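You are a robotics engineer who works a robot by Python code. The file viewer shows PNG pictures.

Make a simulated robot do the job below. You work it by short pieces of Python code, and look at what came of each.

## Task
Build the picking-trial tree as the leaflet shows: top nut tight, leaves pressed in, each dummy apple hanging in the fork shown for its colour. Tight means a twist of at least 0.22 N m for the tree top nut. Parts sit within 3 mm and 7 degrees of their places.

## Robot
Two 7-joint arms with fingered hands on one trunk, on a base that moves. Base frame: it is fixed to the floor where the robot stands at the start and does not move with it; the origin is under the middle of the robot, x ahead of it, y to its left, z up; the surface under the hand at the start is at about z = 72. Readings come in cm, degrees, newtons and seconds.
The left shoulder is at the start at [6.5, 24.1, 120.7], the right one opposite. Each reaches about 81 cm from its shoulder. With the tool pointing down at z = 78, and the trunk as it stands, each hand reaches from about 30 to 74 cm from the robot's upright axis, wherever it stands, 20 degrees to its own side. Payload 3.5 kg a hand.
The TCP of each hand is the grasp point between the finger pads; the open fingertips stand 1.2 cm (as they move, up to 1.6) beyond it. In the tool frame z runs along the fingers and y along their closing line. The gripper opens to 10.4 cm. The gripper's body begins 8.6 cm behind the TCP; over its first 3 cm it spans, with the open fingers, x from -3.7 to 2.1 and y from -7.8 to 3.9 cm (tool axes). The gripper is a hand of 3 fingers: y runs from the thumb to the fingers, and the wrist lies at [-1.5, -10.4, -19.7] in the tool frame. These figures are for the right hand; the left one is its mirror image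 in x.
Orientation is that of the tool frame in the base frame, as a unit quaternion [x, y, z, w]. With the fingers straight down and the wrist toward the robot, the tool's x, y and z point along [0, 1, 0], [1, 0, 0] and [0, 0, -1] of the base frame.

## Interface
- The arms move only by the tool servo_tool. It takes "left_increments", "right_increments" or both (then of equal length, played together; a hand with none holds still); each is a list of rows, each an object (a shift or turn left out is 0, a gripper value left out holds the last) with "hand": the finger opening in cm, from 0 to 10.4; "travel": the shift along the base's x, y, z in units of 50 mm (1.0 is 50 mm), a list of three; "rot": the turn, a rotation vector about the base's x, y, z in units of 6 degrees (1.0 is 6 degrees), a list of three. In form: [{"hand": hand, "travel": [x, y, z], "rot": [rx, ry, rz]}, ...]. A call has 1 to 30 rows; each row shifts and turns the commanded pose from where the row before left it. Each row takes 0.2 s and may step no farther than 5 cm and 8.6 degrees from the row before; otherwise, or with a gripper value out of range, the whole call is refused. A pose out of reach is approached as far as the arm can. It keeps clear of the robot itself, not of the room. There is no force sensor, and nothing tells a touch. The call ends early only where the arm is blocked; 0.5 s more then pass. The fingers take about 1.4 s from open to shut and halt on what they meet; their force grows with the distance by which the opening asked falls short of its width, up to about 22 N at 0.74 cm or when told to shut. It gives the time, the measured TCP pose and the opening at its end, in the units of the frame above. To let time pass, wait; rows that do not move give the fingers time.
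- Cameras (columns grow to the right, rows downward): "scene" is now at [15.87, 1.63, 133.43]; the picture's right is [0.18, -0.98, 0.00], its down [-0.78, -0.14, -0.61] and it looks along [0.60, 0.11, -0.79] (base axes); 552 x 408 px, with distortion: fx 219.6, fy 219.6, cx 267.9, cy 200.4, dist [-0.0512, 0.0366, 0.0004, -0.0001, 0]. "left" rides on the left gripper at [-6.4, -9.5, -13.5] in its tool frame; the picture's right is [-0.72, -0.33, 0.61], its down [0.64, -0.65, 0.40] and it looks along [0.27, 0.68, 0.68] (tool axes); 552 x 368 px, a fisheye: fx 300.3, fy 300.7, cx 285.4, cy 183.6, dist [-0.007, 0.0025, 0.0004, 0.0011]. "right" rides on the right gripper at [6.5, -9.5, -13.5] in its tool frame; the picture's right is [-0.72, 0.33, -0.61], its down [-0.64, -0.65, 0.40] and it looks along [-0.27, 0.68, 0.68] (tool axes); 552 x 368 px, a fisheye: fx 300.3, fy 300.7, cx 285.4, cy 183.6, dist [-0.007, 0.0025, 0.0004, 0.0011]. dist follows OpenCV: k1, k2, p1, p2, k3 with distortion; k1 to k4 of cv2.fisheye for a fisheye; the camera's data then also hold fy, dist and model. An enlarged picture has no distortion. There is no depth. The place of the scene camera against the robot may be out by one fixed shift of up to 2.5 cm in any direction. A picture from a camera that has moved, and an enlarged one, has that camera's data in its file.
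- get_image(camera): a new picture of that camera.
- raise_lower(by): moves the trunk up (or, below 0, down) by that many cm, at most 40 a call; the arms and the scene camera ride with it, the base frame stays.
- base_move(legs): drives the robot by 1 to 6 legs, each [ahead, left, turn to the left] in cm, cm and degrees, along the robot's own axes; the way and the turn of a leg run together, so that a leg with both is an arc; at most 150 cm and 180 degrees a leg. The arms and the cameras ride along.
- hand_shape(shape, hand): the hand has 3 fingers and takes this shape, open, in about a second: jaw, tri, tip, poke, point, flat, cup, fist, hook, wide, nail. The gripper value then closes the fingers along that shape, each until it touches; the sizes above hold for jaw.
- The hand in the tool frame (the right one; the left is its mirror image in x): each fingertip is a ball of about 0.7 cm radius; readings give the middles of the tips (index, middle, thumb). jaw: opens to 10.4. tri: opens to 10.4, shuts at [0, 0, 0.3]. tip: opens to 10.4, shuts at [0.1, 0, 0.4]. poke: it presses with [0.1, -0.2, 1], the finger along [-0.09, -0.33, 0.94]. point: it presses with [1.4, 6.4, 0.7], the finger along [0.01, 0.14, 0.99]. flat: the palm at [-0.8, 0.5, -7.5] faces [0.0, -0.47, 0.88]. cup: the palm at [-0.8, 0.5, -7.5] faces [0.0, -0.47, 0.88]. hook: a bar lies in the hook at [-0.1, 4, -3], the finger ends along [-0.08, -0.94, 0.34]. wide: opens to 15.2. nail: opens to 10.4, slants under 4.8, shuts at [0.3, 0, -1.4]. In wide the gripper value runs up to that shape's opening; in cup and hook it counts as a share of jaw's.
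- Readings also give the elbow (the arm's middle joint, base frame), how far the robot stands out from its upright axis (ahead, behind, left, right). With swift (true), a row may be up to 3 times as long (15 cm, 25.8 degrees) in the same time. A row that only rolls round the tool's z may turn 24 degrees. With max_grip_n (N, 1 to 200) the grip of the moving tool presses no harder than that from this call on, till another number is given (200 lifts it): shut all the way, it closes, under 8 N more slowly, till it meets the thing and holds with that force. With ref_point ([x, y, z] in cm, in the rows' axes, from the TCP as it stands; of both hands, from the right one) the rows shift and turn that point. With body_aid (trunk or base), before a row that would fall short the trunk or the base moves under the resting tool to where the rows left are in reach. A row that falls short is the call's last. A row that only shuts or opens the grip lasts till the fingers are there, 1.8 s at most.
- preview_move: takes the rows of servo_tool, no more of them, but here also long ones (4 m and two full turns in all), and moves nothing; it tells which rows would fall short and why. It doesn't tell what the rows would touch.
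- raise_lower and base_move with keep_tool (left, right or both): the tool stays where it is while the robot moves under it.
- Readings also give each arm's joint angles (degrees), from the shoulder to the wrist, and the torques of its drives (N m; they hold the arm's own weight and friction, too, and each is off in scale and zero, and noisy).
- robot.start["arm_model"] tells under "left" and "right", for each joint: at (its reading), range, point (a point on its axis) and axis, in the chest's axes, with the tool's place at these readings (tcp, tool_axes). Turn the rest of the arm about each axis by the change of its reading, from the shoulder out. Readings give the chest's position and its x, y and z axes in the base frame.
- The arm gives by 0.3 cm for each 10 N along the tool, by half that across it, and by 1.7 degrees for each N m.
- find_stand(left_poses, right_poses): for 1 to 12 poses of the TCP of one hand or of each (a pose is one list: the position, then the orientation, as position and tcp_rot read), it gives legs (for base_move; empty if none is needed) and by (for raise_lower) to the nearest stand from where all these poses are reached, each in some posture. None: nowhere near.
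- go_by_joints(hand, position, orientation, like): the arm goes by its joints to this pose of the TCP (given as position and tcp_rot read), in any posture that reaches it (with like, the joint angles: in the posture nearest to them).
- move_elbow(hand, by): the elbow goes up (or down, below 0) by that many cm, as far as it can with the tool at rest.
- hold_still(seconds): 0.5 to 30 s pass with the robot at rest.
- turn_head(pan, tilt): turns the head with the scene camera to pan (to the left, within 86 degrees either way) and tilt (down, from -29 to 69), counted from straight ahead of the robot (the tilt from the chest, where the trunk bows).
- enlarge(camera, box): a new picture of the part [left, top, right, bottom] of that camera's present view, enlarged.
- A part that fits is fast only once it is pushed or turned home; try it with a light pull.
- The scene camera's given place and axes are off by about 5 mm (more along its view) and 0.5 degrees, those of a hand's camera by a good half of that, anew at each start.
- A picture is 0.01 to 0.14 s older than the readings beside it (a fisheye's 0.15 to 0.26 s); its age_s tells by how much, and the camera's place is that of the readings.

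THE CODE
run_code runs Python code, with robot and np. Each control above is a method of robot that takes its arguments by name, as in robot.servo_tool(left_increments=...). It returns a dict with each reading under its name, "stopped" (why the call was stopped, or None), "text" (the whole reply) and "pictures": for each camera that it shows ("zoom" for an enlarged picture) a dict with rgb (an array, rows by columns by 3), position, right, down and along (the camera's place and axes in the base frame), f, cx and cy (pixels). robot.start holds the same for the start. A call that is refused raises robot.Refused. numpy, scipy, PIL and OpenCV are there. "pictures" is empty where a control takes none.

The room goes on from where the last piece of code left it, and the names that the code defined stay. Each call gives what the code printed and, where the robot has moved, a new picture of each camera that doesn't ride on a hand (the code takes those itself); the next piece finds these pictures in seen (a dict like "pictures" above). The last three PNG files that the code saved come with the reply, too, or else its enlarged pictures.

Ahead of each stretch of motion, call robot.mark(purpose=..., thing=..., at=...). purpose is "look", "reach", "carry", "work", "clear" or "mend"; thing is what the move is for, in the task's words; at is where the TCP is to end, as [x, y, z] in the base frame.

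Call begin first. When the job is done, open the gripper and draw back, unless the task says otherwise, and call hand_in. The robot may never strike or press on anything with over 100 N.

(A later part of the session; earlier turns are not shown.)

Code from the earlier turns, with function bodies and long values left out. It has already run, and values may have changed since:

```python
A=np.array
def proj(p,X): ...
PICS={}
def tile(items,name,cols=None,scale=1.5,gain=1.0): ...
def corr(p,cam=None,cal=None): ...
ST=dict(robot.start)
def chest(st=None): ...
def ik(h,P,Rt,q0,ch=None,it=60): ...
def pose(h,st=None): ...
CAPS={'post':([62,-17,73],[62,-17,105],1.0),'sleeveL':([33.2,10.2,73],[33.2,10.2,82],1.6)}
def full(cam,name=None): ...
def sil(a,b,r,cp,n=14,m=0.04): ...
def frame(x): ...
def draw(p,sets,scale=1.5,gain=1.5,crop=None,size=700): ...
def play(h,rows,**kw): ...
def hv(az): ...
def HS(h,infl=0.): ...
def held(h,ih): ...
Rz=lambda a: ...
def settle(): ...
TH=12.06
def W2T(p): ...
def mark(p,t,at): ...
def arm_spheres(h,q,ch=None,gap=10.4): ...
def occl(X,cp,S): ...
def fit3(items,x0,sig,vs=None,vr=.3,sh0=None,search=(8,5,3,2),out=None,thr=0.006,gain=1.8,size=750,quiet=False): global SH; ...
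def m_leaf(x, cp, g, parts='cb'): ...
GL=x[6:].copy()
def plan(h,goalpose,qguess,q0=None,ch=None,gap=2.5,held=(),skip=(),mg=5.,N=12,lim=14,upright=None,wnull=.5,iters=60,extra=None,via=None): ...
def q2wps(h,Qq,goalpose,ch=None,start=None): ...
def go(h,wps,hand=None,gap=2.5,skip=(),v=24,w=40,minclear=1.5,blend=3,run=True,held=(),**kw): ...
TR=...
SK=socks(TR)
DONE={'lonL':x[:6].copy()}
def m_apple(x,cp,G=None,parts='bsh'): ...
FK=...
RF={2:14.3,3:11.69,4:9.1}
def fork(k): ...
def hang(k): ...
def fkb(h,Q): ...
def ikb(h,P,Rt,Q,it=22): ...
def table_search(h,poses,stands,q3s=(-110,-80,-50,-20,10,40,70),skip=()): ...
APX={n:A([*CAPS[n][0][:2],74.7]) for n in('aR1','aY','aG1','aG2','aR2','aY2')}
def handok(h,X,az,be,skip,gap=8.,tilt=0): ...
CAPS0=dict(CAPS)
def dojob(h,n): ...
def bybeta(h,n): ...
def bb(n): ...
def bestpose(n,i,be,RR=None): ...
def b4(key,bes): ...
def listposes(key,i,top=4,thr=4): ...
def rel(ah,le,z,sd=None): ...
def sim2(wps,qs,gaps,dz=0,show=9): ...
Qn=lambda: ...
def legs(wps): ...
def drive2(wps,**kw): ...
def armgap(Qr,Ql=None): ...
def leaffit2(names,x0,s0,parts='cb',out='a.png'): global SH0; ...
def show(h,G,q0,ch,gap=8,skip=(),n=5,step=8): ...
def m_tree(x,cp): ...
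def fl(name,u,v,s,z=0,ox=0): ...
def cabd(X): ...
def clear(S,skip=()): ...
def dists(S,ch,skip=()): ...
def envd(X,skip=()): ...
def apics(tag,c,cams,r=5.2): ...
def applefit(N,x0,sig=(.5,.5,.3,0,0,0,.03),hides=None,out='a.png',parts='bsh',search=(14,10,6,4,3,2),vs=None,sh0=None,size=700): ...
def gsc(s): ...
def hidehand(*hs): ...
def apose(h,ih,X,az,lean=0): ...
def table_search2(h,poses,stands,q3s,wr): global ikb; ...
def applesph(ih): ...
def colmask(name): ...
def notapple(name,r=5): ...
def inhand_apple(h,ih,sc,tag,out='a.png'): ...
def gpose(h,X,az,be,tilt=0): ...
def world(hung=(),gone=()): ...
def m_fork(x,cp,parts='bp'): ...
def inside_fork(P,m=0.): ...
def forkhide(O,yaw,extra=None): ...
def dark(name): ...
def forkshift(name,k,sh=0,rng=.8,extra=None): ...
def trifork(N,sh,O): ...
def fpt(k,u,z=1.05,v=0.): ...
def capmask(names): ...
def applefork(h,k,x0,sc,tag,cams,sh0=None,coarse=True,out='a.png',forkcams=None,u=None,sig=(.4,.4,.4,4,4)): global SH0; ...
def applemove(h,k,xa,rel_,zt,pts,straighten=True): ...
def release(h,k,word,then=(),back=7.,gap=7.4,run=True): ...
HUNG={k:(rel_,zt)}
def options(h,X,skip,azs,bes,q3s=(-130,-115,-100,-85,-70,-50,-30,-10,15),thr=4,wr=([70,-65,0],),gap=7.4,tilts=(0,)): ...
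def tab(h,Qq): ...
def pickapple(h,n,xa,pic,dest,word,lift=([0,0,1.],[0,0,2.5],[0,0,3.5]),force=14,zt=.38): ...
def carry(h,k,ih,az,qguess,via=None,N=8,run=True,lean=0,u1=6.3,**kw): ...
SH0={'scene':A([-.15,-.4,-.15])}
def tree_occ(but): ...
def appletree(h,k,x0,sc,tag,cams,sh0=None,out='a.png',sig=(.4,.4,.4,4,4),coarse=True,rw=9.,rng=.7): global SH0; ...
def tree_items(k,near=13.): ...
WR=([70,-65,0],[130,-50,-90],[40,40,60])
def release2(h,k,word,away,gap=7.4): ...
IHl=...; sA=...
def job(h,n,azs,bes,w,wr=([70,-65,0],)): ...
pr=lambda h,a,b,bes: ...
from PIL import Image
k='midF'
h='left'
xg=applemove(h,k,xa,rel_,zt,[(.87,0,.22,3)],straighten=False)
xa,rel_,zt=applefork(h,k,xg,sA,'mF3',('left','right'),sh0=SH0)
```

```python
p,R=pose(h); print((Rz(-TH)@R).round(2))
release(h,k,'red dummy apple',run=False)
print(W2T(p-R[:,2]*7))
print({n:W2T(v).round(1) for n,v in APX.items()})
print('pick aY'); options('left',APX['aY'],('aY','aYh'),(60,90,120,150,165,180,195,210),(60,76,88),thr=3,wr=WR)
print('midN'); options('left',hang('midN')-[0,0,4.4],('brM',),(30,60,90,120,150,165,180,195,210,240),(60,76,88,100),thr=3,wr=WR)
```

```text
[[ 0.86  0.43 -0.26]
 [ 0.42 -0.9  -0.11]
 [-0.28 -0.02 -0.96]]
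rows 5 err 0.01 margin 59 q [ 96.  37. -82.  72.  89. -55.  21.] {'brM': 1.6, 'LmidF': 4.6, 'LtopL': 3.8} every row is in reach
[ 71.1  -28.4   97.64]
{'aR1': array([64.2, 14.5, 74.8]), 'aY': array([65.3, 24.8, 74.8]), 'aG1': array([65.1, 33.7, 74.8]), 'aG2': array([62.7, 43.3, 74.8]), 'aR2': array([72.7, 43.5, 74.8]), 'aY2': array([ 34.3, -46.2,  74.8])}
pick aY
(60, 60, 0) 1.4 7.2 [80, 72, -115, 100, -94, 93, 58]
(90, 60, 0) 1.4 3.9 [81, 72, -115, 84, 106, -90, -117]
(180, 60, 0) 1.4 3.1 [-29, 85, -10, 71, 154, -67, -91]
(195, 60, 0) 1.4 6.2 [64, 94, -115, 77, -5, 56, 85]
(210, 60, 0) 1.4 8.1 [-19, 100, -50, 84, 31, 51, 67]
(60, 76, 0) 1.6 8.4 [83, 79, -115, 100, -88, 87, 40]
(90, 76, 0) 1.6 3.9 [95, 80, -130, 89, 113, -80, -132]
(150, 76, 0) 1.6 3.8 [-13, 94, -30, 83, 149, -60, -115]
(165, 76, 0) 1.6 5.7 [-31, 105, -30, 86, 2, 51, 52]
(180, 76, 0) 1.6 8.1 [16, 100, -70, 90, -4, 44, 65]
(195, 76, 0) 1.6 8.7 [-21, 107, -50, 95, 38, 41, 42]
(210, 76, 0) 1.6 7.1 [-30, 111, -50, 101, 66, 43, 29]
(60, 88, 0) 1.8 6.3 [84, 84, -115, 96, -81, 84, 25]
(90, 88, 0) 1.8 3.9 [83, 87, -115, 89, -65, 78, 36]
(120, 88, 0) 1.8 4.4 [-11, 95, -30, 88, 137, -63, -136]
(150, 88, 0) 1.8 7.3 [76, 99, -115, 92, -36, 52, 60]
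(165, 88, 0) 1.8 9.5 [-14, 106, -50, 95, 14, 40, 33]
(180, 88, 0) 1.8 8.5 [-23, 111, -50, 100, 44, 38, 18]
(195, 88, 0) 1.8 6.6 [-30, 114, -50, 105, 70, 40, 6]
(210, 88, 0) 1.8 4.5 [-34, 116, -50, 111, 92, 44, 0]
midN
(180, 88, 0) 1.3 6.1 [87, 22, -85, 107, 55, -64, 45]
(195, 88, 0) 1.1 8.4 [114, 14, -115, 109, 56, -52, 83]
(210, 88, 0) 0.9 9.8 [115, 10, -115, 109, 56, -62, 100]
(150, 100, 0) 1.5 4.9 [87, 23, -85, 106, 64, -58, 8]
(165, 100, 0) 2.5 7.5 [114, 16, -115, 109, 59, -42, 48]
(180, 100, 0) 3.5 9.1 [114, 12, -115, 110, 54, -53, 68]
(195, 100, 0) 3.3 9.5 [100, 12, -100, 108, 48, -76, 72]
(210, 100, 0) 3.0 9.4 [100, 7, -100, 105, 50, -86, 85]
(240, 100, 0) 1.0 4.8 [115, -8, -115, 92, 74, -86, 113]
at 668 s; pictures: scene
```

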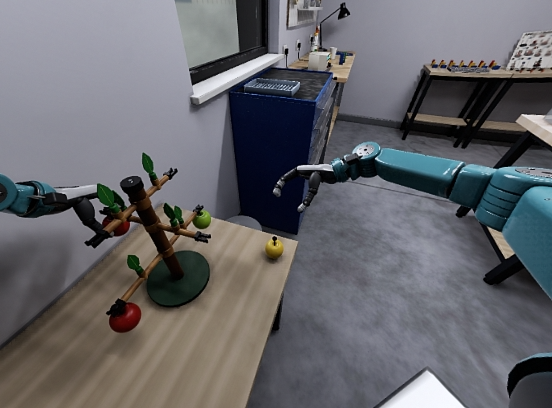

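```python
print('pick aY'); options('left',APX['aY'],('aY','aYh'),(60,75,90,105,120,135,150,165,180,195),(94,100),q3s=(-130,-115,-100,-85),thr=3,wr=([120,-70,-130],))
print('midN'); options('left',hang('midN')-[0,0,4.4],('brM',),(150,165,180,195,210),(94,100),q3s=(-130,-115,-100,-85),thr=3,wr=WR)
print('pick aG2'); options('left',APX['aG2'],('aG2','aG2h','aY','aYh'),(60,75,90,105,120,135,150,165,180,195),(76,88,100),q3s=(-130,-115,-100,-85),thr=3,wr=([120,-70,-130],))
print('topL'); options('left',hang('topL')-[0,0,4.4],('brT',),(60,90,105,120,135,150,240,270,300),(76,88,100),q3s=(-130,-115,-100,-85),thr=3,wr=WR)
```

```text
pick aY
(60, 94, 0) 1.8 3.2 [56, 85, -85, 94, 101, -85, -163]
(75, 94, 0) 1.8 4.2 [55, 87, -85, 91, 110, -81, -157]
(90, 94, 0) 1.8 3.9 [53, 89, -85, 89, 119, -76, -151]
(105, 94, 0) 1.8 4.3 [50, 92, -85, 88, 128, -70, -145]
(120, 94, 0) 1.8 5.4 [46, 95, -85, 89, 138, -62, -141]
(135, 94, 0) 1.8 7.0 [77, 99, -115, 91, 140, -56, -132]
(150, 94, 0) 1.8 5.7 [74, 102, -115, 95, 147, -47, -127]
(165, 94, 0) 1.8 3.9 [95, 110, -130, 100, 137, -41, -110]
(90, 100, 0) 1.8 3.9 [51, 91, -85, 87, 125, -74, -159]
(105, 100, 0) 1.8 4.9 [47, 94, -85, 88, 134, -66, -155]
(120, 100, 0) 1.8 6.4 [60, 97, -100, 90, 142, -59, -149]
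(135, 100, 0) 1.8 6.3 [75, 101, -115, 93, 145, -52, -141]
(150, 100, 0) 1.8 4.2 [95, 109, -130, 98, 138, -46, -126]
midN
(165, 94, 0) 1.4 5.5 [87, 22, -85, 106, 60, -61, 26]
(180, 94, 0) 2.4 7.9 [114, 15, -115, 109, 58, -47, 66]
(195, 94, 0) 2.2 9.3 [115, 11, -115, 109, 56, -57, 83]
(210, 94, 0) 1.9 9.4 [100, 11, -100, 107, 50, -81, 87]
(150, 100, 0) 1.5 4.9 [87, 23, -85, 106, 64, -58, 8]
(165, 100, 0) 2.5 7.5 [114, 16, -115, 109, 59, -42, 48]
(180, 100, 0) 3.5 9.1 [114, 12, -115, 110, 54, -53, 68]
(195, 100, 0) 3.3 9.5 [100, 12, -100, 108, 48, -76, 72]
(210, 100, 0) 3.0 9.4 [100, 7, -100, 105, 50, -86, 85]
pick aG2
(60, 76, 0) 1.6 3.8 [34, 100, -85, 99, 90, -68, -161]
(75, 76, 0) 1.6 4.7 [92, 102, -130, 91, 91, -82, -158]
(90, 76, 0) 1.6 5.7 [90, 100, -130, 83, 104, -81, -155]
(105, 76, 0) 1.6 5.3 [32, 96, -85, 75, 127, -73, -156]
(120, 76, 0) 1.6 4.8 [63, 96, -115, 68, 135, -77, -152]
(135, 76, 0) 1.6 5.1 [75, 95, -130, 62, 146, -77, -148]
topL
(240, 76, 0) 2.8 5.2 [97, 44, -85, 128, 51, -87, 104]
(270, 76, 0) 4.1 7.0 [125, 27, -115, 123, 68, -88, 146]
(240, 88, 0) 1.4 7.1 [112, 35, -100, 123, 60, -89, 105]
(270, 88, 0) 2.0 7.9 [125, 20, -115, 113, 79, -91, 135]
(300, 88, 0) 1.5 5.7 [135, 5, -130, 99, 105, -86, 152]
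(90, 100, 0) 2.2 9.8 [118, 34, -115, 84, -34, 72, 76]
(105, 100, 0) 2.0 10.7 [109, 42, -100, 93, 131, -67, -82]
(120, 100, 0) 1.7 11.3 [109, 46, -100, 100, -57, 57, 117]
(135, 100, 0) 1.2 11.9 [110, 49, -100, 108, 111, -50, -41]
at 668 s; pictures: none, as the robot has not moved
```

```python
p,R=pose(h); CAPS0['A'+k]=CAPS['A'+k]=(hang(k)-[0,0,4.7],hang(k)-[0,0,4.69],2.85)
W1=(p+Rz(TH)@A([2.6,.6,6.0]),R); W2=(p+Rz(TH)@A([3.4,2.5,9.5]),R)
qq=go(h,[W1,W2],gap=7.4,run=False,skip=('AmidF',))
for t in (0,.25,.5,.75,1):
    P_=p*(1-t)+W1[0]*t; q_,e=ik(h,P_,R,Qn()[h]); print(t,{k_:v for k_,v in clear(arm_spheres(h,q_,chest(),7.4)).items() if v<5})
n='aY'; Gp=gpose(h,APX[n],125,94); G=(Gp[0]+[0,0,7.5],Gp[1])
Qq=plan(h,G,[75,96,-112,95,135,-60,-135],q0=qq,gap=7.4,N=10); tab(h,Qq)
```

```text
rows 6 err 0.01 margin 56 q [ 98.  39. -81.  72.  92. -59.  18.] {'wall': 4.3, 'brM': 1.6, 'LmidF': 4.7, 'LtopL': 3.8} every row is in reach
0 {'brM': 1.5, 'brT': 4.7, 'LmidF': 4.7, 'LtopL': 3.6, 'AmidF': 0.5}
0.25 {'brM': 1.9, 'LmidF': 4.8, 'LtopL': 4.3, 'AmidF': 0.8}
0.5 {'brM': 2.2, 'AmidF': 1.6}
0.75 {'brM': 2.3, 'AmidF': 2.8}
1 {'brM': 2.9, 'AmidF': 4.1}
plan cost 9.4 t 1.8 min clear [4.3, 4.9, 6.0, 6.7, 7.1, 7.0, 6.4, 5.6, 5.0, 5.0, 3.5]
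[[  98   39  -81   72   92  -59   18   73  -27  100   66   12  116]
 [ 101   46  -83   81   89  -64    5   73  -21  100   66   15  116]
 [ 102   52  -85   90   88  -69   -8   74  -15   99   67   19  117]
 [ 102   58  -87   97   89  -72  -22   73  -10   97   66   22  116]
 [ 100   65  -88  103   92  -75  -36   73   -5   95   66   25  116]
 [  98   72  -89  106   95  -77  -50   72    0   93   65   29  115]
 [  96   79  -91  109  100  -77  -64   71    6   91   63   33  115]
 [  93   87  -93  109  106  -77  -79   70   10   89   61   36  115]
 [  90   94  -96  108  113  -76  -94   68   15   87   58   39  115]
 [  88  101 -101  105  120  -75 -109   67   20   85   56   41  116]
 [  87  107 -107  100  127  -73 -124   65   25   83   53   43  116]]
at 668 s; pictures: scene
```

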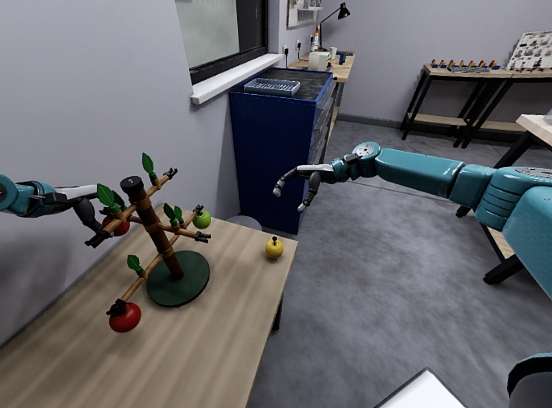

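```python
O,yf=fork(k); d=Rz(yf)@A([.13,.02,-.1]); mark('clear','red dummy apple',W2[0])
play(h,[dict(travel=[float(v) for v in d/5]),dict(travel=[0,0,0])])
play(h,[dict(hand=5.4,travel=[0,0,0]),dict(hand=6.3,travel=[0,0,0]),dict(hand=7.4,travel=[0,0,0]),dict(travel=[0,0,0])]); print(ST['left_finger_gap']); assert ST['left_finger_gap']>7
go(h,[W1,W2],gap=7.4,skip=('AmidF',),minclear=.8,v=16); settle()
x0=A([*hang(k),0,0,0]); xa,rel_,zt=applefork(h,k,x0,sA,'mF4',('left','right'),sh0=SH0)
```

```text
7.32
rows 6 err 0.01 margin 56 q [ 98.  39. -81.  72.  92. -59.  18.] {'wall': 4.3, 'brM': 1.6, 'LmidF': 4.7, 'LtopL': 3.9} every row is in reach
left at [ 72.77 -26.44 100.25] err [ 0.07  0.23 -0.18] [ 0.  0. -0.] gap 7.32 q [ 99.  40. -81.  72.  92. -59.  18.] t 672.1
fit [73.89, -13.822, 94.97, 0.557, -0.156, 73.008, -14.015, 94.754]
  sd [0.021, 0.021, 0.021, 0.274, 0.208, 0.02, 0.02, 0.02] inl ['24/28', '68/84', '21/29', '46/57', '5/7', '5/10'] {'left': [-0.04, -0.06, -0.19, 0.0, -0.05, -0.25], 'right': [0.73, 0.61, -0.23, 0.01, -0.04, -0.08]}
head under-side in the fork frame (out, left, up) [ 0.9  -0.03  0.22] lean out, left [-0.3 -0.5]
at 673 s; pictures: scene, a.png
```

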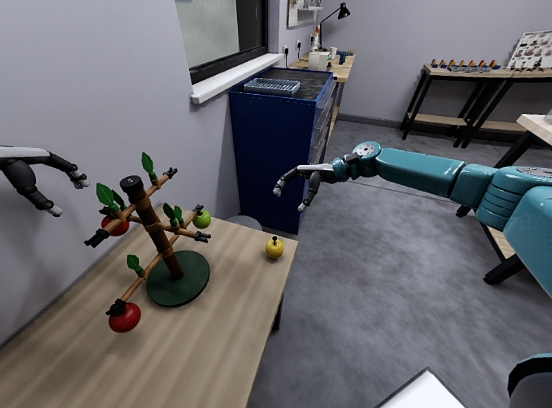

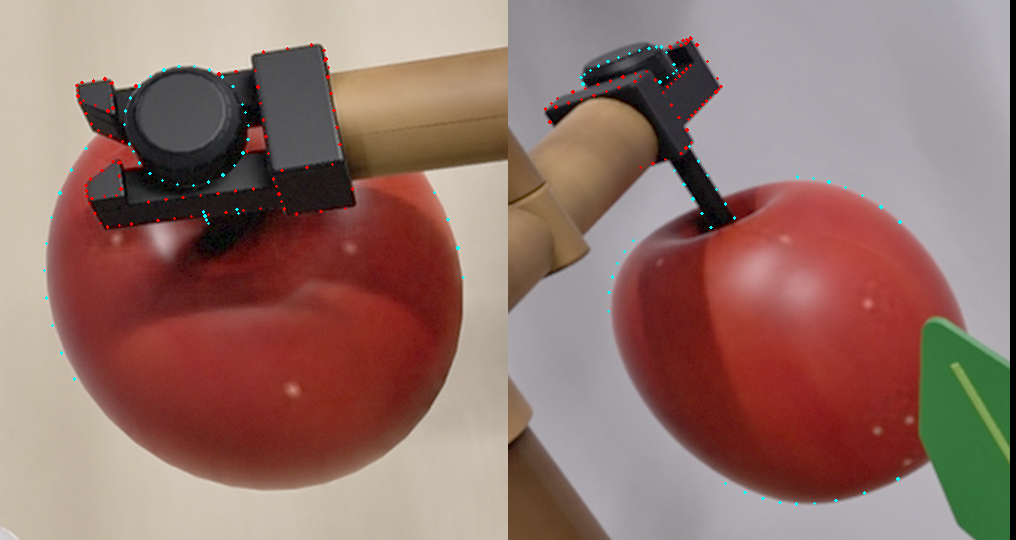

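```python
print(HUNG)
try: HUNG.append('midF')
except Exception as e: HUNG['midF']='red'
n='aY'; Gp=gpose(h,APX[n],125,94); G=(Gp[0]+[0,0,7.5],Gp[1])
Qq=plan(h,G,[87,107,-107,100,127,-73,-124],gap=7.4,N=10); tab(h,Qq); jw=q2wps(h,Qq,G)
mark('reach','yellow dummy apple',Gp[0])
go(h,jw,gap=7.4,run=False)
go(h,jw[:7],gap=7.4,hand=7.2); print(W2T(A(ST['left_elbow'])).round(1))
```

```text
{'lonR': (array([ 0.88, -0.01,  0.19]), array([-0.  , -0.02,  1.  ])), 'lonL': (array([ 0.75, -0.13,  0.17]), array([ 0.  , -0.01,  1.  ]))}
plan cost 9.0 t 6.3 min clear [4.1, 4.9, 5.7, 6.3, 6.5, 6.4, 5.9, 5.3, 5.0, 5.0, 3.5]
[[  99   40  -81   72   92  -59   18   73  -26  100   66   12  116]
 [ 100   47  -82   82   92  -63    4   73  -21  100   67   16  116]
 [ 100   54  -83   91   93  -67   -9   72  -15   98   67   20  116]
 [  99   61  -84   98   95  -70  -23   72  -10   97   66   23  116]
 [  97   68  -85  103   98  -73  -37   71   -5   95   65   27  115]
 [  94   75  -86  107  102  -74  -51   70    1   93   64   30  115]
 [  91   82  -87  108  106  -75  -66   70    6   90   62   34  115]
 [  88   89  -90  109  111  -75  -80   68   10   88   60   37  115]
 [  86   96  -93  107  117  -74  -95   67   15   86   58   39  115]
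 [  84  102  -98  104  122  -73 -110   66   20   84   55   41  116]
 [  83  107 -104  100  128  -72 -125   65   25   83   53   43  117]]
rows 18 err 0.01 margin 35 q [  80.  107. -102.  100.  129.  -71. -125.] {'wall': 4.2, 'brM': 4.2, 'aYh': 3.5} every row is in reach
rows 15 err 0.01 margin 35 q [ 87.  89. -88. 109. 111. -75. -80.] {'wall': 4.2, 'brM': 4.2} every row is in reach
left at [68.28 10.24 88.51] err [-0.11 -0.18  0.2 ] [-0.5  0.1  0.3] gap 7.2 q [ 82.  89. -84. 108. 112. -74. -80.] t 675.8
[ 60.1  36.8 115.4]
at 676 s; pictures: scene
```

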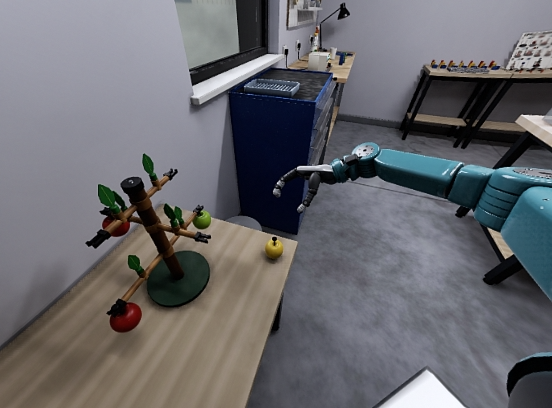

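```python
HUNG['midF']=(rel_,zt)
go(h,jw[7:],gap=7.4); settle(); print(W2T(A(ST['left_elbow'])).round(1))
N=apics('aY',APX[n]+[0,0,1.5],(h,)); xa=applefit(N,[*APX[n][:2],79.35,0,0,0,1],(.6,.6,.1,0,0,0,.03),hidehand(h),search=(24,16,10,6,4,3,2))
q_,e=ik(h,*Gp,Qn()[h]); print(q_.round(0),{k_:v for k_,v in clear(arm_spheres(h,q_,chest(),7.4)).items() if v<8})
```

```text
rows 7 err 0.01 margin 33 q [  75.  106.  -99.  100.  131.  -70. -127.] {'wall': 4.8, 'aYh': 3.5} every row is in reach
left at [65.1  24.98 82.81] err [-0.01  0.09  0.22] [ 0.3  0.1 -0. ] gap 7.19 q [  80.  107. -102.  100.  129.  -72. -125.] t 677.7
[ 53.5  43.1 117.1]
fit [58.727, 37.343, 79.413, 0.0, 0.0, 0.0, 1.001]
  sd [0.004, 0.035, 0.048, 0.003] inl ['77/83'] {'left': [-0.0, 0.0, -0.0, 0.0, 0.0, -0.0]}
[  78.   97. -115.   91.  135.  -60. -136.] {'table': 1.8, 'wall': 5.5, 'aY': 0.6, 'aYh': 1.9}
at 678 s; pictures: scene, a.png
```

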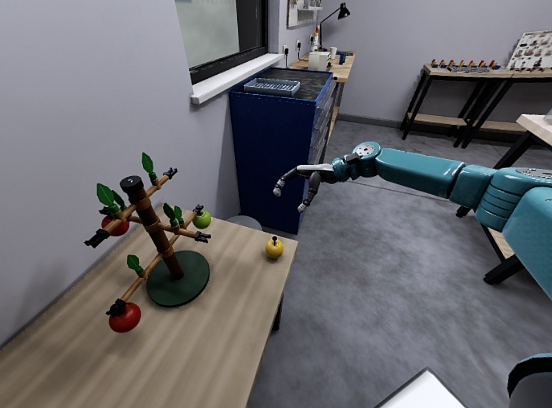

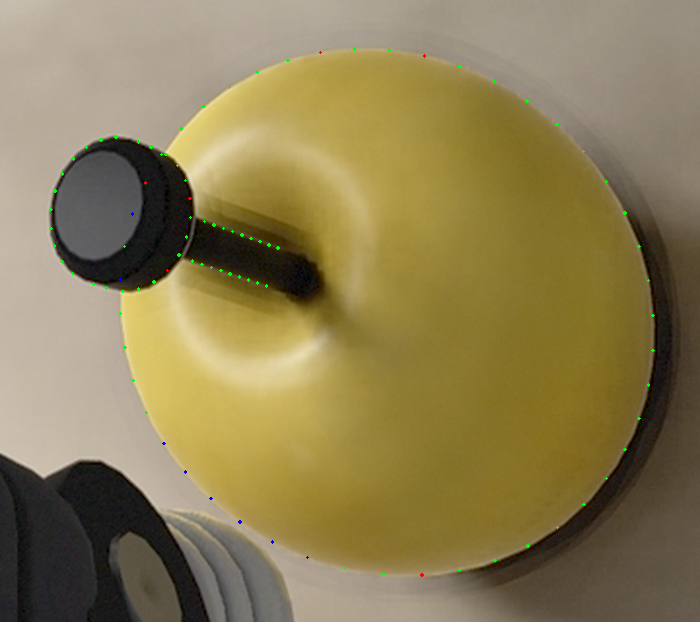

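```python
k='midN'; print(W2T(xa[:3]).round(2))
IHl,sA=pickapple(h,n,xa,N[0],hang(k)-[0,0,4.4],'yellow dummy apple'); print(W2T(A(ST['left_elbow'])).round(1),Qn()[h].round(0))
```

```text
[65.23 24.25 79.41]
left at [58.73 37.52 74.89] gap 7.19 tq [2.32, 5.21, 3.69, 0.33, 0.31, -0.36, 0.04]
fit [58.833, 37.353, 79.31, 0.0, 0.0, 0.0, 1.001]
  sd [0.006, 0.046, 0.041, 0.004] inl ['47/52'] {'left': [-0.0, -0.0, 0.0, 0.0, -0.0, -0.0]}
grasp error [ 0.05  0.23 -0.15]
gap 4.79 [[-0.63, 3.11, 0.45], [1.16, 3.02, 0.44], [0.04, -3.33, 0.35]] p [58.73 37.52 74.89]
gap 4.76
left at [58.77 37.46 82.25] gap 4.76 tq [1.59, 3.82, 4.38, 0.18, 0.64, -0.3, 0.03]
fit [58.973, 37.278, 86.64, 0.039, -0.009, 0.149, 1.001]
  sd [0.01, 0.058, 0.045, 0.264, 0.152, 0.003] inl ['36/41'] {'left': [-0.0, -0.0, -0.0, 0.0, -0.0, 0.0]}
in hand [ 0.48  0.08 -4.45] tilt [ 0. -0.] gap 4.76
[ 53.7  42.9 116.5] [  81.  106. -103.  100.  128.  -72. -124.]
at 684 s; pictures: scene, b.png, a.png
```

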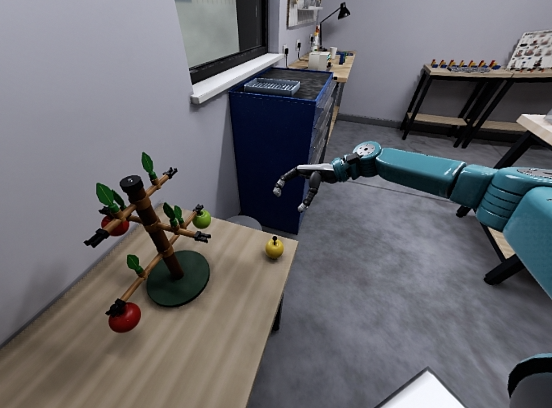

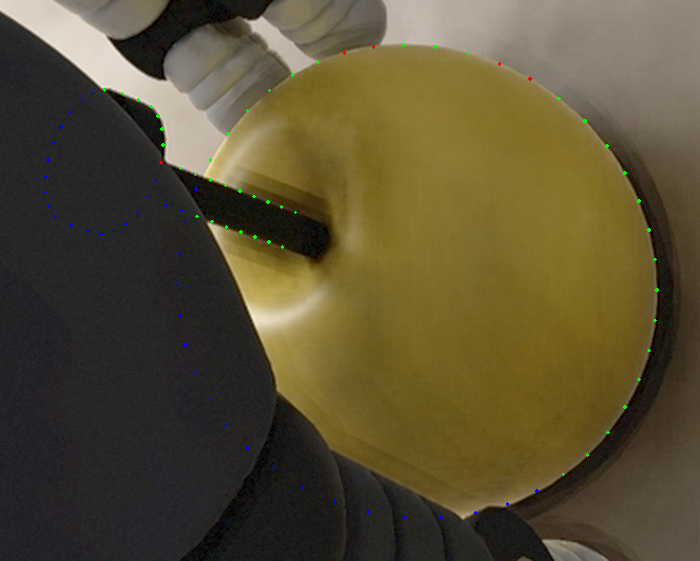

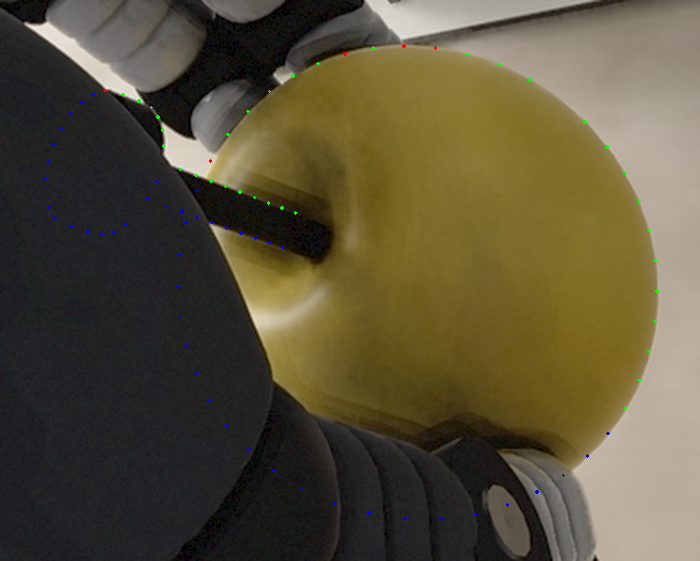

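```python
az=185
for kk in ('lonL','midN','topL','topR'): print(kk,W2T(hang(kk)).round(1))
jw=carry(h,k,IHl,az,[105,15,-105,109,55,-58,65],via=[[87,82,-87,108,106,-75,-66],[95,50,-90,115,80,-70,0]],N=12,u1=6.3)
```

```text
lonL [ 56.5 -14.3  85.8]
midN [ 44.2 -29.8  95. ]
topL [ 56.3 -19.4 101.7]
topR [ 57.3 -39.3 101.7]
plan cost 13.5 t 5.8 min clear [5.7, 6.1, 7.1, 5.7, 4.9, 6.4, 4.9, 6.5, 6.6, 7.8, 6.3, 4.5, 2.1]
[[  81  106 -103  100  128  -72 -124   65   24   82   54   43  117]
 [  82  102  -99  106  126  -70 -112   65   19   84   55   42  116]
 [  84   97  -95  111  124  -68 -100   64   13   86   57   40  115]
 [  86   92  -92  116  122  -66  -87   62    8   88   59   38  115]
 [  88   85  -90  120  118  -64  -73   60    3   90   61   35  114]
 [  90   77  -89  124  113  -61  -59   57   -2   91   63   31  114]
 [  92   68  -89  127  106  -58  -45   53   -6   92   65   27  114]
 [  94   59  -89  130   98  -55  -29   49  -10   92   66   22  114]
 [  94   48  -90  130   88  -53  -13   44  -14   93   66   17  113]
 [  95   38  -91  128   78  -54    4   41  -18   93   66   11  113]
 [  94   27  -91  125   67  -58   22   38  -21   92   64    6  113]
 [  93   18  -91  119   57  -66   41   37  -25   92   62    2  112]
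 [  91   11  -90  111   47  -77   63   39  -30   91   59   -1  111]]
rows 20 err 0.01 margin 14 q [ 93.  11. -92. 111.  48. -75.  64.] {'leaflet': 4.6, 'brM': 2.1} every row is in reach
in [ 93.  18. -91. 110.  51. -70.  57.] 0.0 {'brM': 0.9, 'LmidN': 2.4}
release [ 92.  18. -92. 109.  49. -69.  57.] 0.01 {'brM': 1.8, 'LmidN': 2.4}
at 684 s; pictures: scene
```

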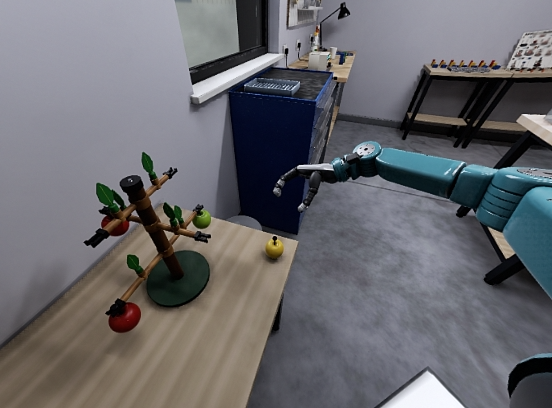

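```python
mark('carry','yellow dummy apple',apose(h,IHl,fpt(k,.87,.2),az)[0])
go(h,jw[:7],gap=5,held=applesph(IHl),v=20); print(W2T(A(ST['left_elbow'])).round(1))
G=apose(h,IHl,fpt(k,3.9),az); go(h,jw[7:-1]+[G],gap=5,held=applesph(IHl),v=18,run=False)
print({k_:v for k_,v in clear(arm_spheres(h,Qn()[h],chest(),5)).items() if v<12})
```

```text
rows 13 err 0.01 margin 15 q [ 94.  59. -89. 129.  98. -55. -30.] {'leaflet': 4.6} every row is in reach
left at [ 48.62 -10.52  92.29] err [-0.06 -0.34 -0.19] [-0.3 -0.  -0.2] gap 4.76 q [ 94.  58. -92. 129.  98. -53. -30.] t 687.2
[ 66.1  21.7 114. ]
rows 13 err 0.01 margin 14 q [ 93.  14. -92. 110.  49. -72.  61.] {'brM': 0.5} every row is in reach
{'leaflet': 6.5, 'wall': 11.6, 'brL': 8.0, 'brT': 6.6, 'LlonL': 10.9, 'LtopL': 11.6, 'AlonL': 9.9}
at 687 s; pictures: scene
```

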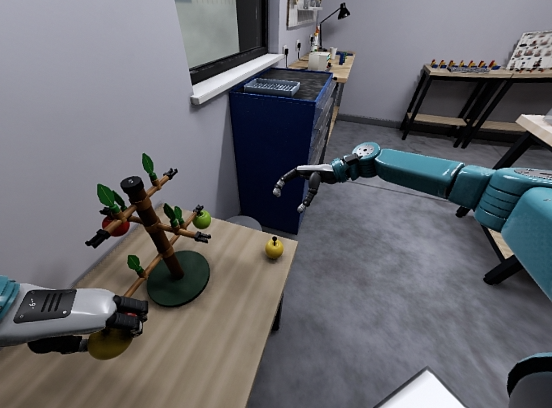

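```python
go(h,jw[7:-1]+[G],gap=5,held=applesph(IHl),v=18,minclear=.4); settle(); print(W2T(A(ST['left_elbow'])).round(1))
N=apics('mN1',fpt(k,2.,-.5),('left','scene','right'),r=6)
tile([Image.fromarray(PICS[m]['rgb']).resize((540,540)) for m in N],'a.png')
```

```text
rows 13 err 0.01 margin 14 q [ 93.  14. -92. 110.  49. -72.  61.] {'brM': 0.5} every row is in reach
left at [ 40.88 -29.64  91.24] err [-0.15  0.13 -0.09] [ 0.1  0.4 -0.1] gap 4.77 q [ 92.  14. -91. 111.  49. -73.  61.] t 690.1
[ 60.5   0.3 111.6]
at 691 s; pictures: scene, a.png
```

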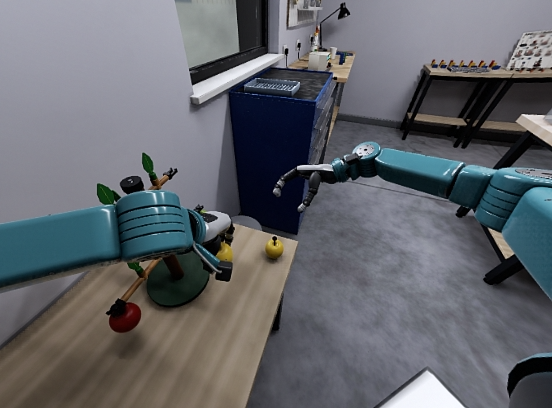

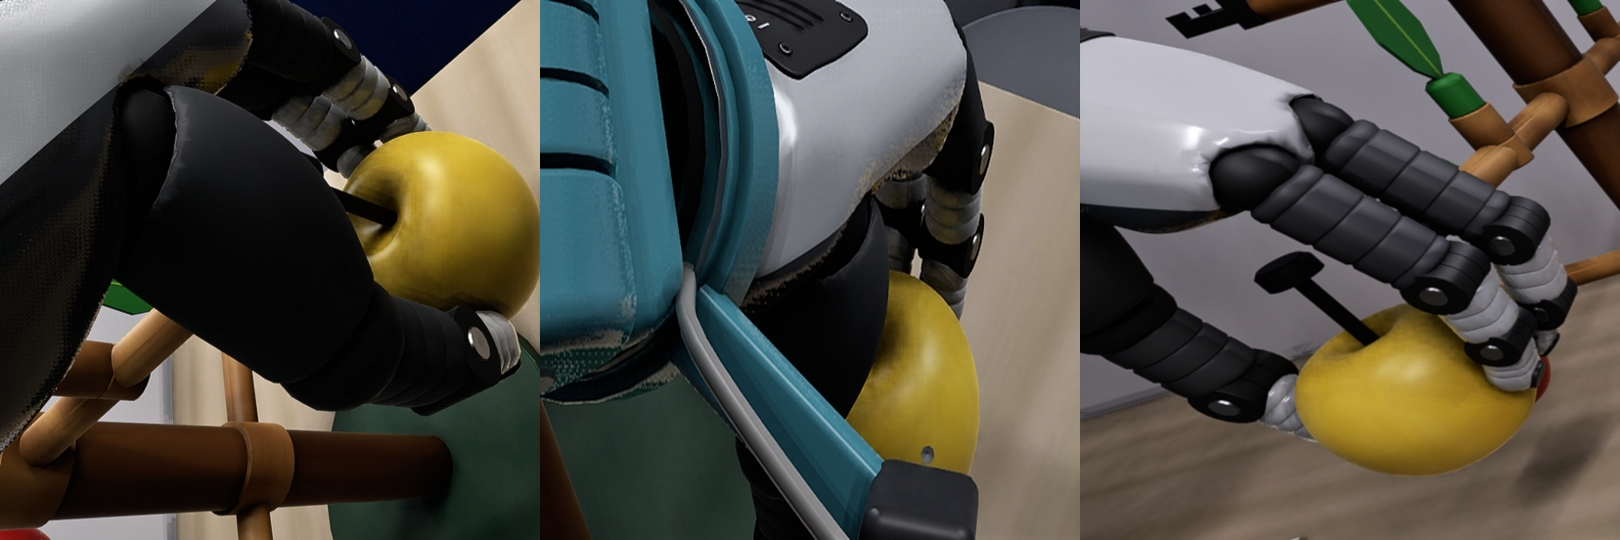

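```python
xa,rel_,zt=appletree(h,k,held(h,IHl),sA,'mN1',('left','right'),free=(),sh0=SH0); print(SH0, held(h,IHl).round(2))
```

```text
fit [46.197, -19.878, 95.696, 0.538, 0.349]
  sd [0.065, 0.086, 0.032, 0.197, 0.191] inl ['4/6', '10/12', '30/36', '11/16', '37/51', '64/77'] {'left': [-0.23, 0.56, -0.03, -0.01, 0.03, 0.0], 'right': [0.1, 0.38, -0.08, 0.05, 0.01, -0.12]}
head under-side in the fork frame (out, left, up) [ 4.05 -0.78  0.94] lean out, left [-0.2  0.6]
Traceback (most recent call last):
  File "code367", line 1, in <module>
    xa,rel_,zt=appletree(h,k,held(h,IHl),sA,'mN1',('left','right'),free=(),sh0=SH0); print(SH0, held(h,IHl).round(2))
                                                                                                ^^^^^^^^^^^^^^^^^
AttributeError: 'list' object has no attribute 'round'. Did you mean: 'count'?
at 691 s; pictures: a.png
```

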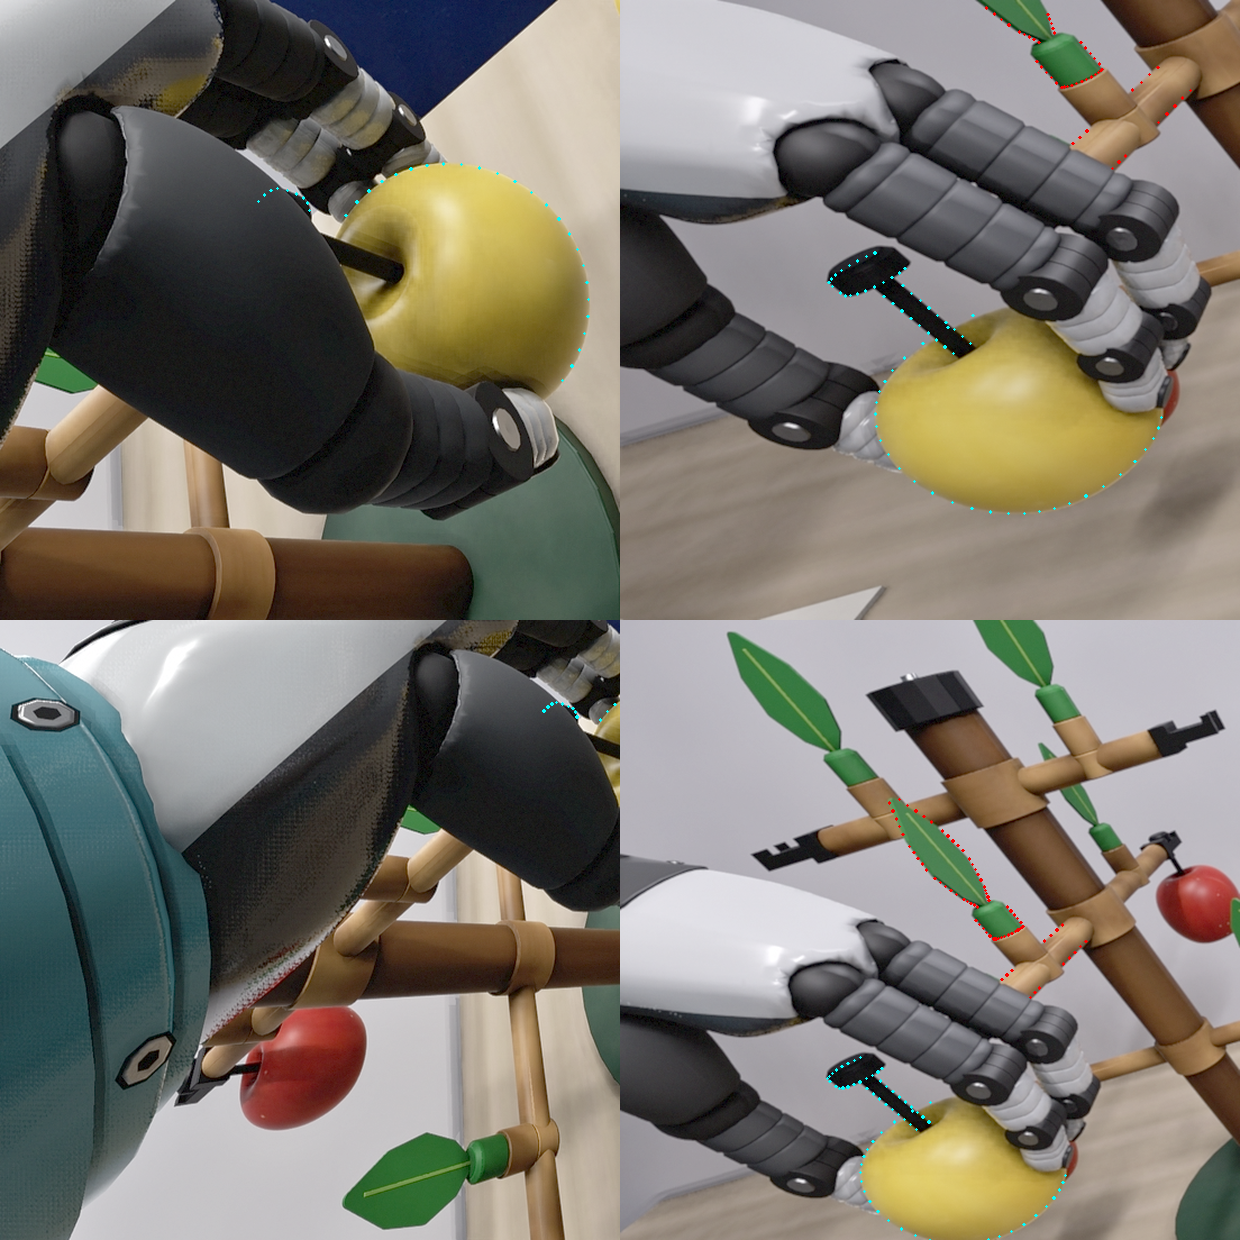

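```python
def zc(kk): return TR[FK[kk][1]]-1.84
def rodp(kk,r): return A([*TR[:2],zc(kk)])+hv(FK[kk][0])*r
RS={kk:np.linalg.norm(SK[kk][:2]-TR[:2]) for kk in SK}
def tpart(nm,x,cp):
    # x[5:9]: trunk r, hub r, rod r, socket r
    ax=lambda z:A([*TR[:2],z]); t,kk=nm.split(':')
    if t=='trunk':
        z0,z1={'0':(75,84.2),'1':(87,93.4),'2':(96.2,100.1)}[kk]; return sil(ax(z0),ax(z1),x[5],cp,16)
    if t=='hub': z=zc(kk); return sil(ax(z-.7),ax(z+.7),x[6],cp,4)
    if t=='rodi': return sil(rodp(kk,2.3),rodp(kk,RS[kk]-1.1),x[7],cp,8)
    if t=='rodo': return sil(rodp(kk,RS[kk]+1.1),rodp(kk,RF[FK[kk][1]]-1.),x[7],cp,8)
    if t=='sock': return sil(SK[kk]-[0,0,1.1],SK[kk]-[0,0,.1],x[8],cp,4)
    if t=='leaf': return m_leaf([*SK[kk],0,0,DONE[kk][5]],cp,GL,'cb')
    if t=='fork': O,y=fork(kk); return m_fork([*O,y],cp)
def treeview(tag,spec):
    """spec: [(cam,centre,r,[parts])]"""
    its=[]
    for i,(cam,c,r,parts) in enumerate(spec):
        N=apics(f'{tag}_{i}',A(c,float),(cam,),r=r); its.append((N[0],parts))
    return its
def applefull(h,k,x0,sc,tag,spec,acams,sh0,hand_r=-.35,dims=(1.4,1.62,.65,.76),dsig=(.08,.08,.02,.03),search=(12,8,5,3,2),its=None,sig=(.4,.4,.3,2,2),hides={}):
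    global SH0,LASTI
    O,yf=fork(k); G=gsc(sc); x0=A(x0,float)
    V=treeview(tag,spec); NA=apics(tag+'a',x0[:3]-[0,0,2.6],acams,r=5.2)
    S=np.vstack([HS(hh_,hand_r) for hh_ in('left','right')]); hh=lambda U,X,cp:occl(X,cp,S)
    Sa=A([[*(x0[:3]+[0,0,G[2]]),2.8]]); ht=lambda U,X,cp:hh(U,X,cp)|occl(X,cp,Sa)
    I=[(m,lambda x,cp:m_apple([*x[:5],0],cp,G,'sh'),hides.get(m[0],hh)) for m in NA]
    I+=[(m,lambda x,cp:m_apple([*x[:5],0],cp,G,'b'),lambda U,X,cp,m=m:hh(U,X,cp)|notapple(m)(U,X,cp)) for m in NA]
    I+=[(m,lambda x,cp,ps=ps:sum([list(tpart(p_,x,cp)) for p_ in ps],[]),ht) for m,ps in V]
    x=fit3(I,[*x0[:5],*dims],[*sig,*dsig],vs={'scene':.3,'right':.4,'left':.3},vr=.3,sh0=sh0,search=search,out='a.png',size=420); SH0={**SH0,**{k_:v.copy() for k_,v in SH.items()}}
    rel_=(x[:3]-O)@Rz(yf); zt=frame([*x[:5],0])[1][:,2]@Rz(yf); LASTI=x
    print('head under-side in the fork frame (out, left, up)',rel_.round(2),'lean out, left',np.degrees(zt[:2]).round(1)); return A([*x[:5],0]),rel_,zt
specN=[('left',rodp('midN',4.),4.5,['rodi:midN','rodo:midN','sock:midN']),('left',A([*TR[:2],87]),7.5,['trunk:0','trunk:1','hub:lonL','rodi:lonL']),('left',SK['lonL']+[0,0,2],5.5,['leaf:lonL','sock:lonL']),
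 ('right',SK['midN']+[0,0,1],5.5,['leaf:midN','sock:midN','rodi:midN']),('right',rodp('topL',7),6,['fork:topL','leaf:topL','rodo:topL']),('right',rodp('topR',7),6,['fork:topR','leaf:topR','rodo:topR']),('right',A([*TR[:2],92]),8,['trunk:1','hub:midN','hub:lonL'])]
xa,rel_,zt=applefull(h,k,held(h,IHl),sA,'mN1',specN,('left','right'),{'left':A([-.04,.1,-.15]),'right':A([.5,.45,-.2])})
```

```text
fit [46.007, -20.069, 95.812, 0.515, 0.404, 1.494, 1.697, 0.65, 0.744]
  sd [0.021, 0.034, 0.016, 0.128, 0.12, 0.003, 0.01, 0.005, 0.007] inl ['18/24', '32/42', '24/27', '24/35', '0/0', '73/78', '0/0', '63/86', '79/111', '130/194', '38/44'] {'left': [-0.41, 0.36, 0.08, -0.1, -0.0, -0.26], 'right': [-0.09, 0.2, 0.02, -0.04, 0.34, -0.26]}
Traceback (most recent call last):
  File "code370", line 35, in <module>
    xa,rel_,zt=applefull(h,k,held(h,IHl),sA,'mN1',specN,('left','right'),{'left':A([-.04,.1,-.15]),'right':A([.5,.45,-.2])})
               ~~~~~~~~~^^^^^^^^^^^^^^^^^^^^^^^^^^^^^^^^^^^^^^^^^^^^^^^^^^^^^^^^^^^^^^^^^^^^^^^^^^^^^^^^^^^^^^^^^^^^^^^^^^^^
  File "code370", line 30, in applefull
    x=fit3(I,[*x0[:5],*dims],[*sig,*dsig],vs={'scene':.3,'right':.4,'left':.3},vr=.3,sh0=sh0,search=search,out='a.png',size=420); SH0={**SH0,**{k_:v.copy() for k_,v in SH.items()}}
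  File "code140", line 49, in fit3
    ims.append(draw(p,[(U[good],'lime'),(U[ok&~good],'red'),(U[~ok],'blue')],1.5,gain,crop=U,size=size))
               ~~~~^^^^^^^^^^^^^^^^^^^^^^^^^^^^^^^^^^^^^^^^^^^^^^^^^^^^^^^^^^^^^^^^^^^^^^^^^^^^^^^^^^^^
  File "code15", line 92, in draw
    im=im.crop((*o,*hi)); scale=min(size/max(im.size),5)
ValueError: Coordinate 'lower' is less than 'upper'
at 691 s; pictures: 2214_zoom.png, 2217_zoom.png, 2220_zoom.png
```

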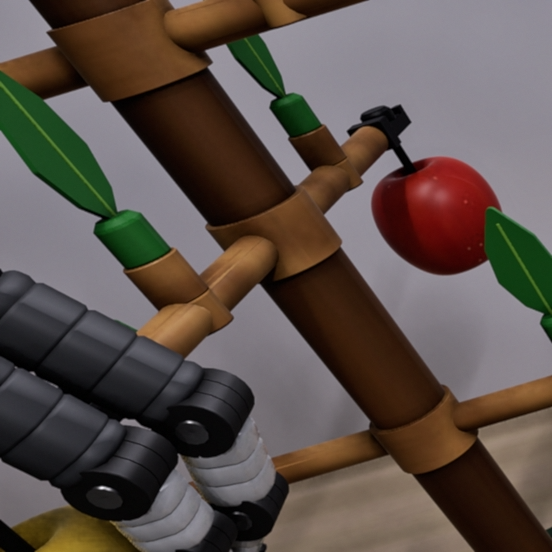

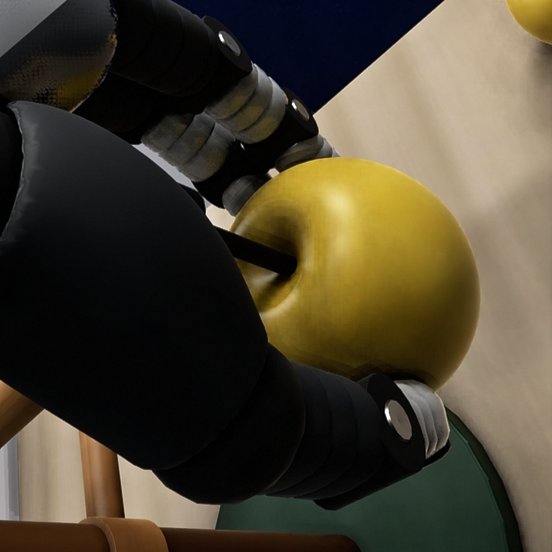

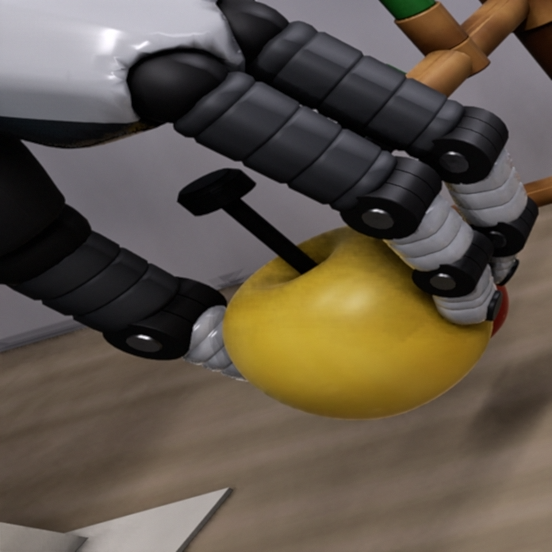

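```python
f=corr(full('left')); f['position']=f['position']+SH['left']; x_=[0,0,0,0,0,1.494,1.697,.65,.744]
parts=['trunk:0','trunk:1','hub:lonL','hub:midN','rodi:lonL','rodo:lonL','leaf:lonL','rodi:midN','rodo:midN','sock:midN','fork:midN','leaf:midN']
U=proj(f,np.vstack(sum([list(tpart(p_,x_,f['position'])) for p_ in parts],[])))
draw(f,[(U,'cyan')],2.6,1.6).save('a.png'); print(np.asarray(f['rgb']).shape)
```

```text
(368, 552, 3)
at 691 s; pictures: a.png
```

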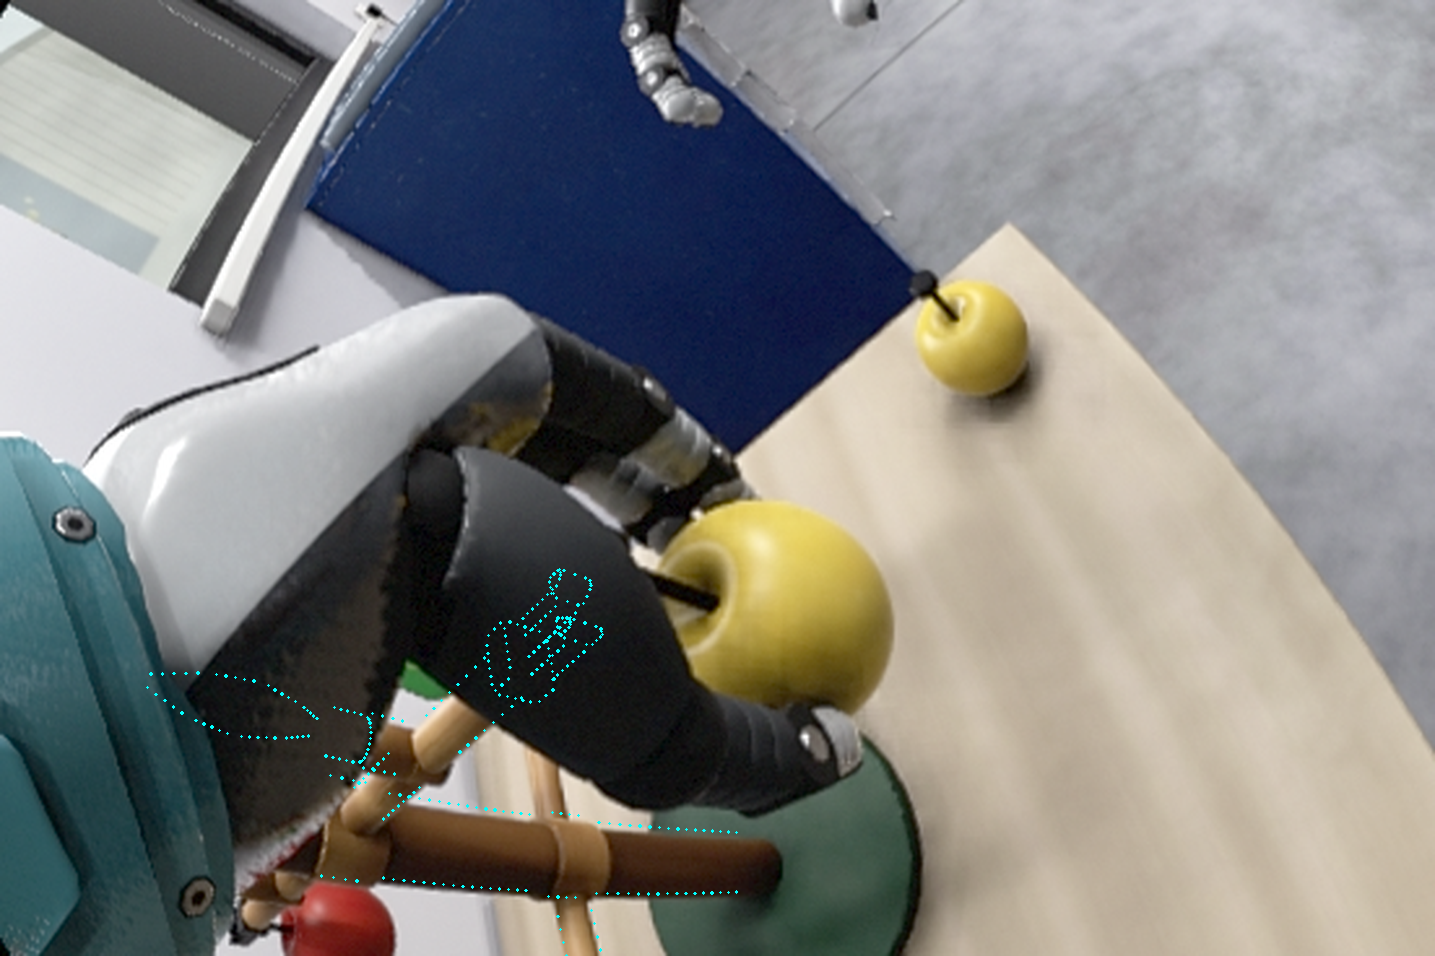

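```python
def overlay(names,parts,x,sh,xa=None,out='a.png',size=560):
    ims=[]
    for m in names:
        c=corr(PICS[m]); c['position']=c['position']+sh[c['cam']]; cp=c['position']
        S=[(proj(c,np.vstack(sum([list(tpart(p_,x,cp)) for p_ in parts],[]))),'cyan')]
        if xa is not None: S.append((proj(c,np.vstack(m_apple(xa,cp,gsc(sA)))),'magenta'))
        ims.append(draw(PICS[m],S,size/np.asarray(PICS[m]['rgb']).shape[1],1.6))
    tile(ims,out)
overlay(['lmN1_0','lmN1_1','rmN1_6'],parts,x_,SH)
```

```text
at 691 s; pictures: a.png
```

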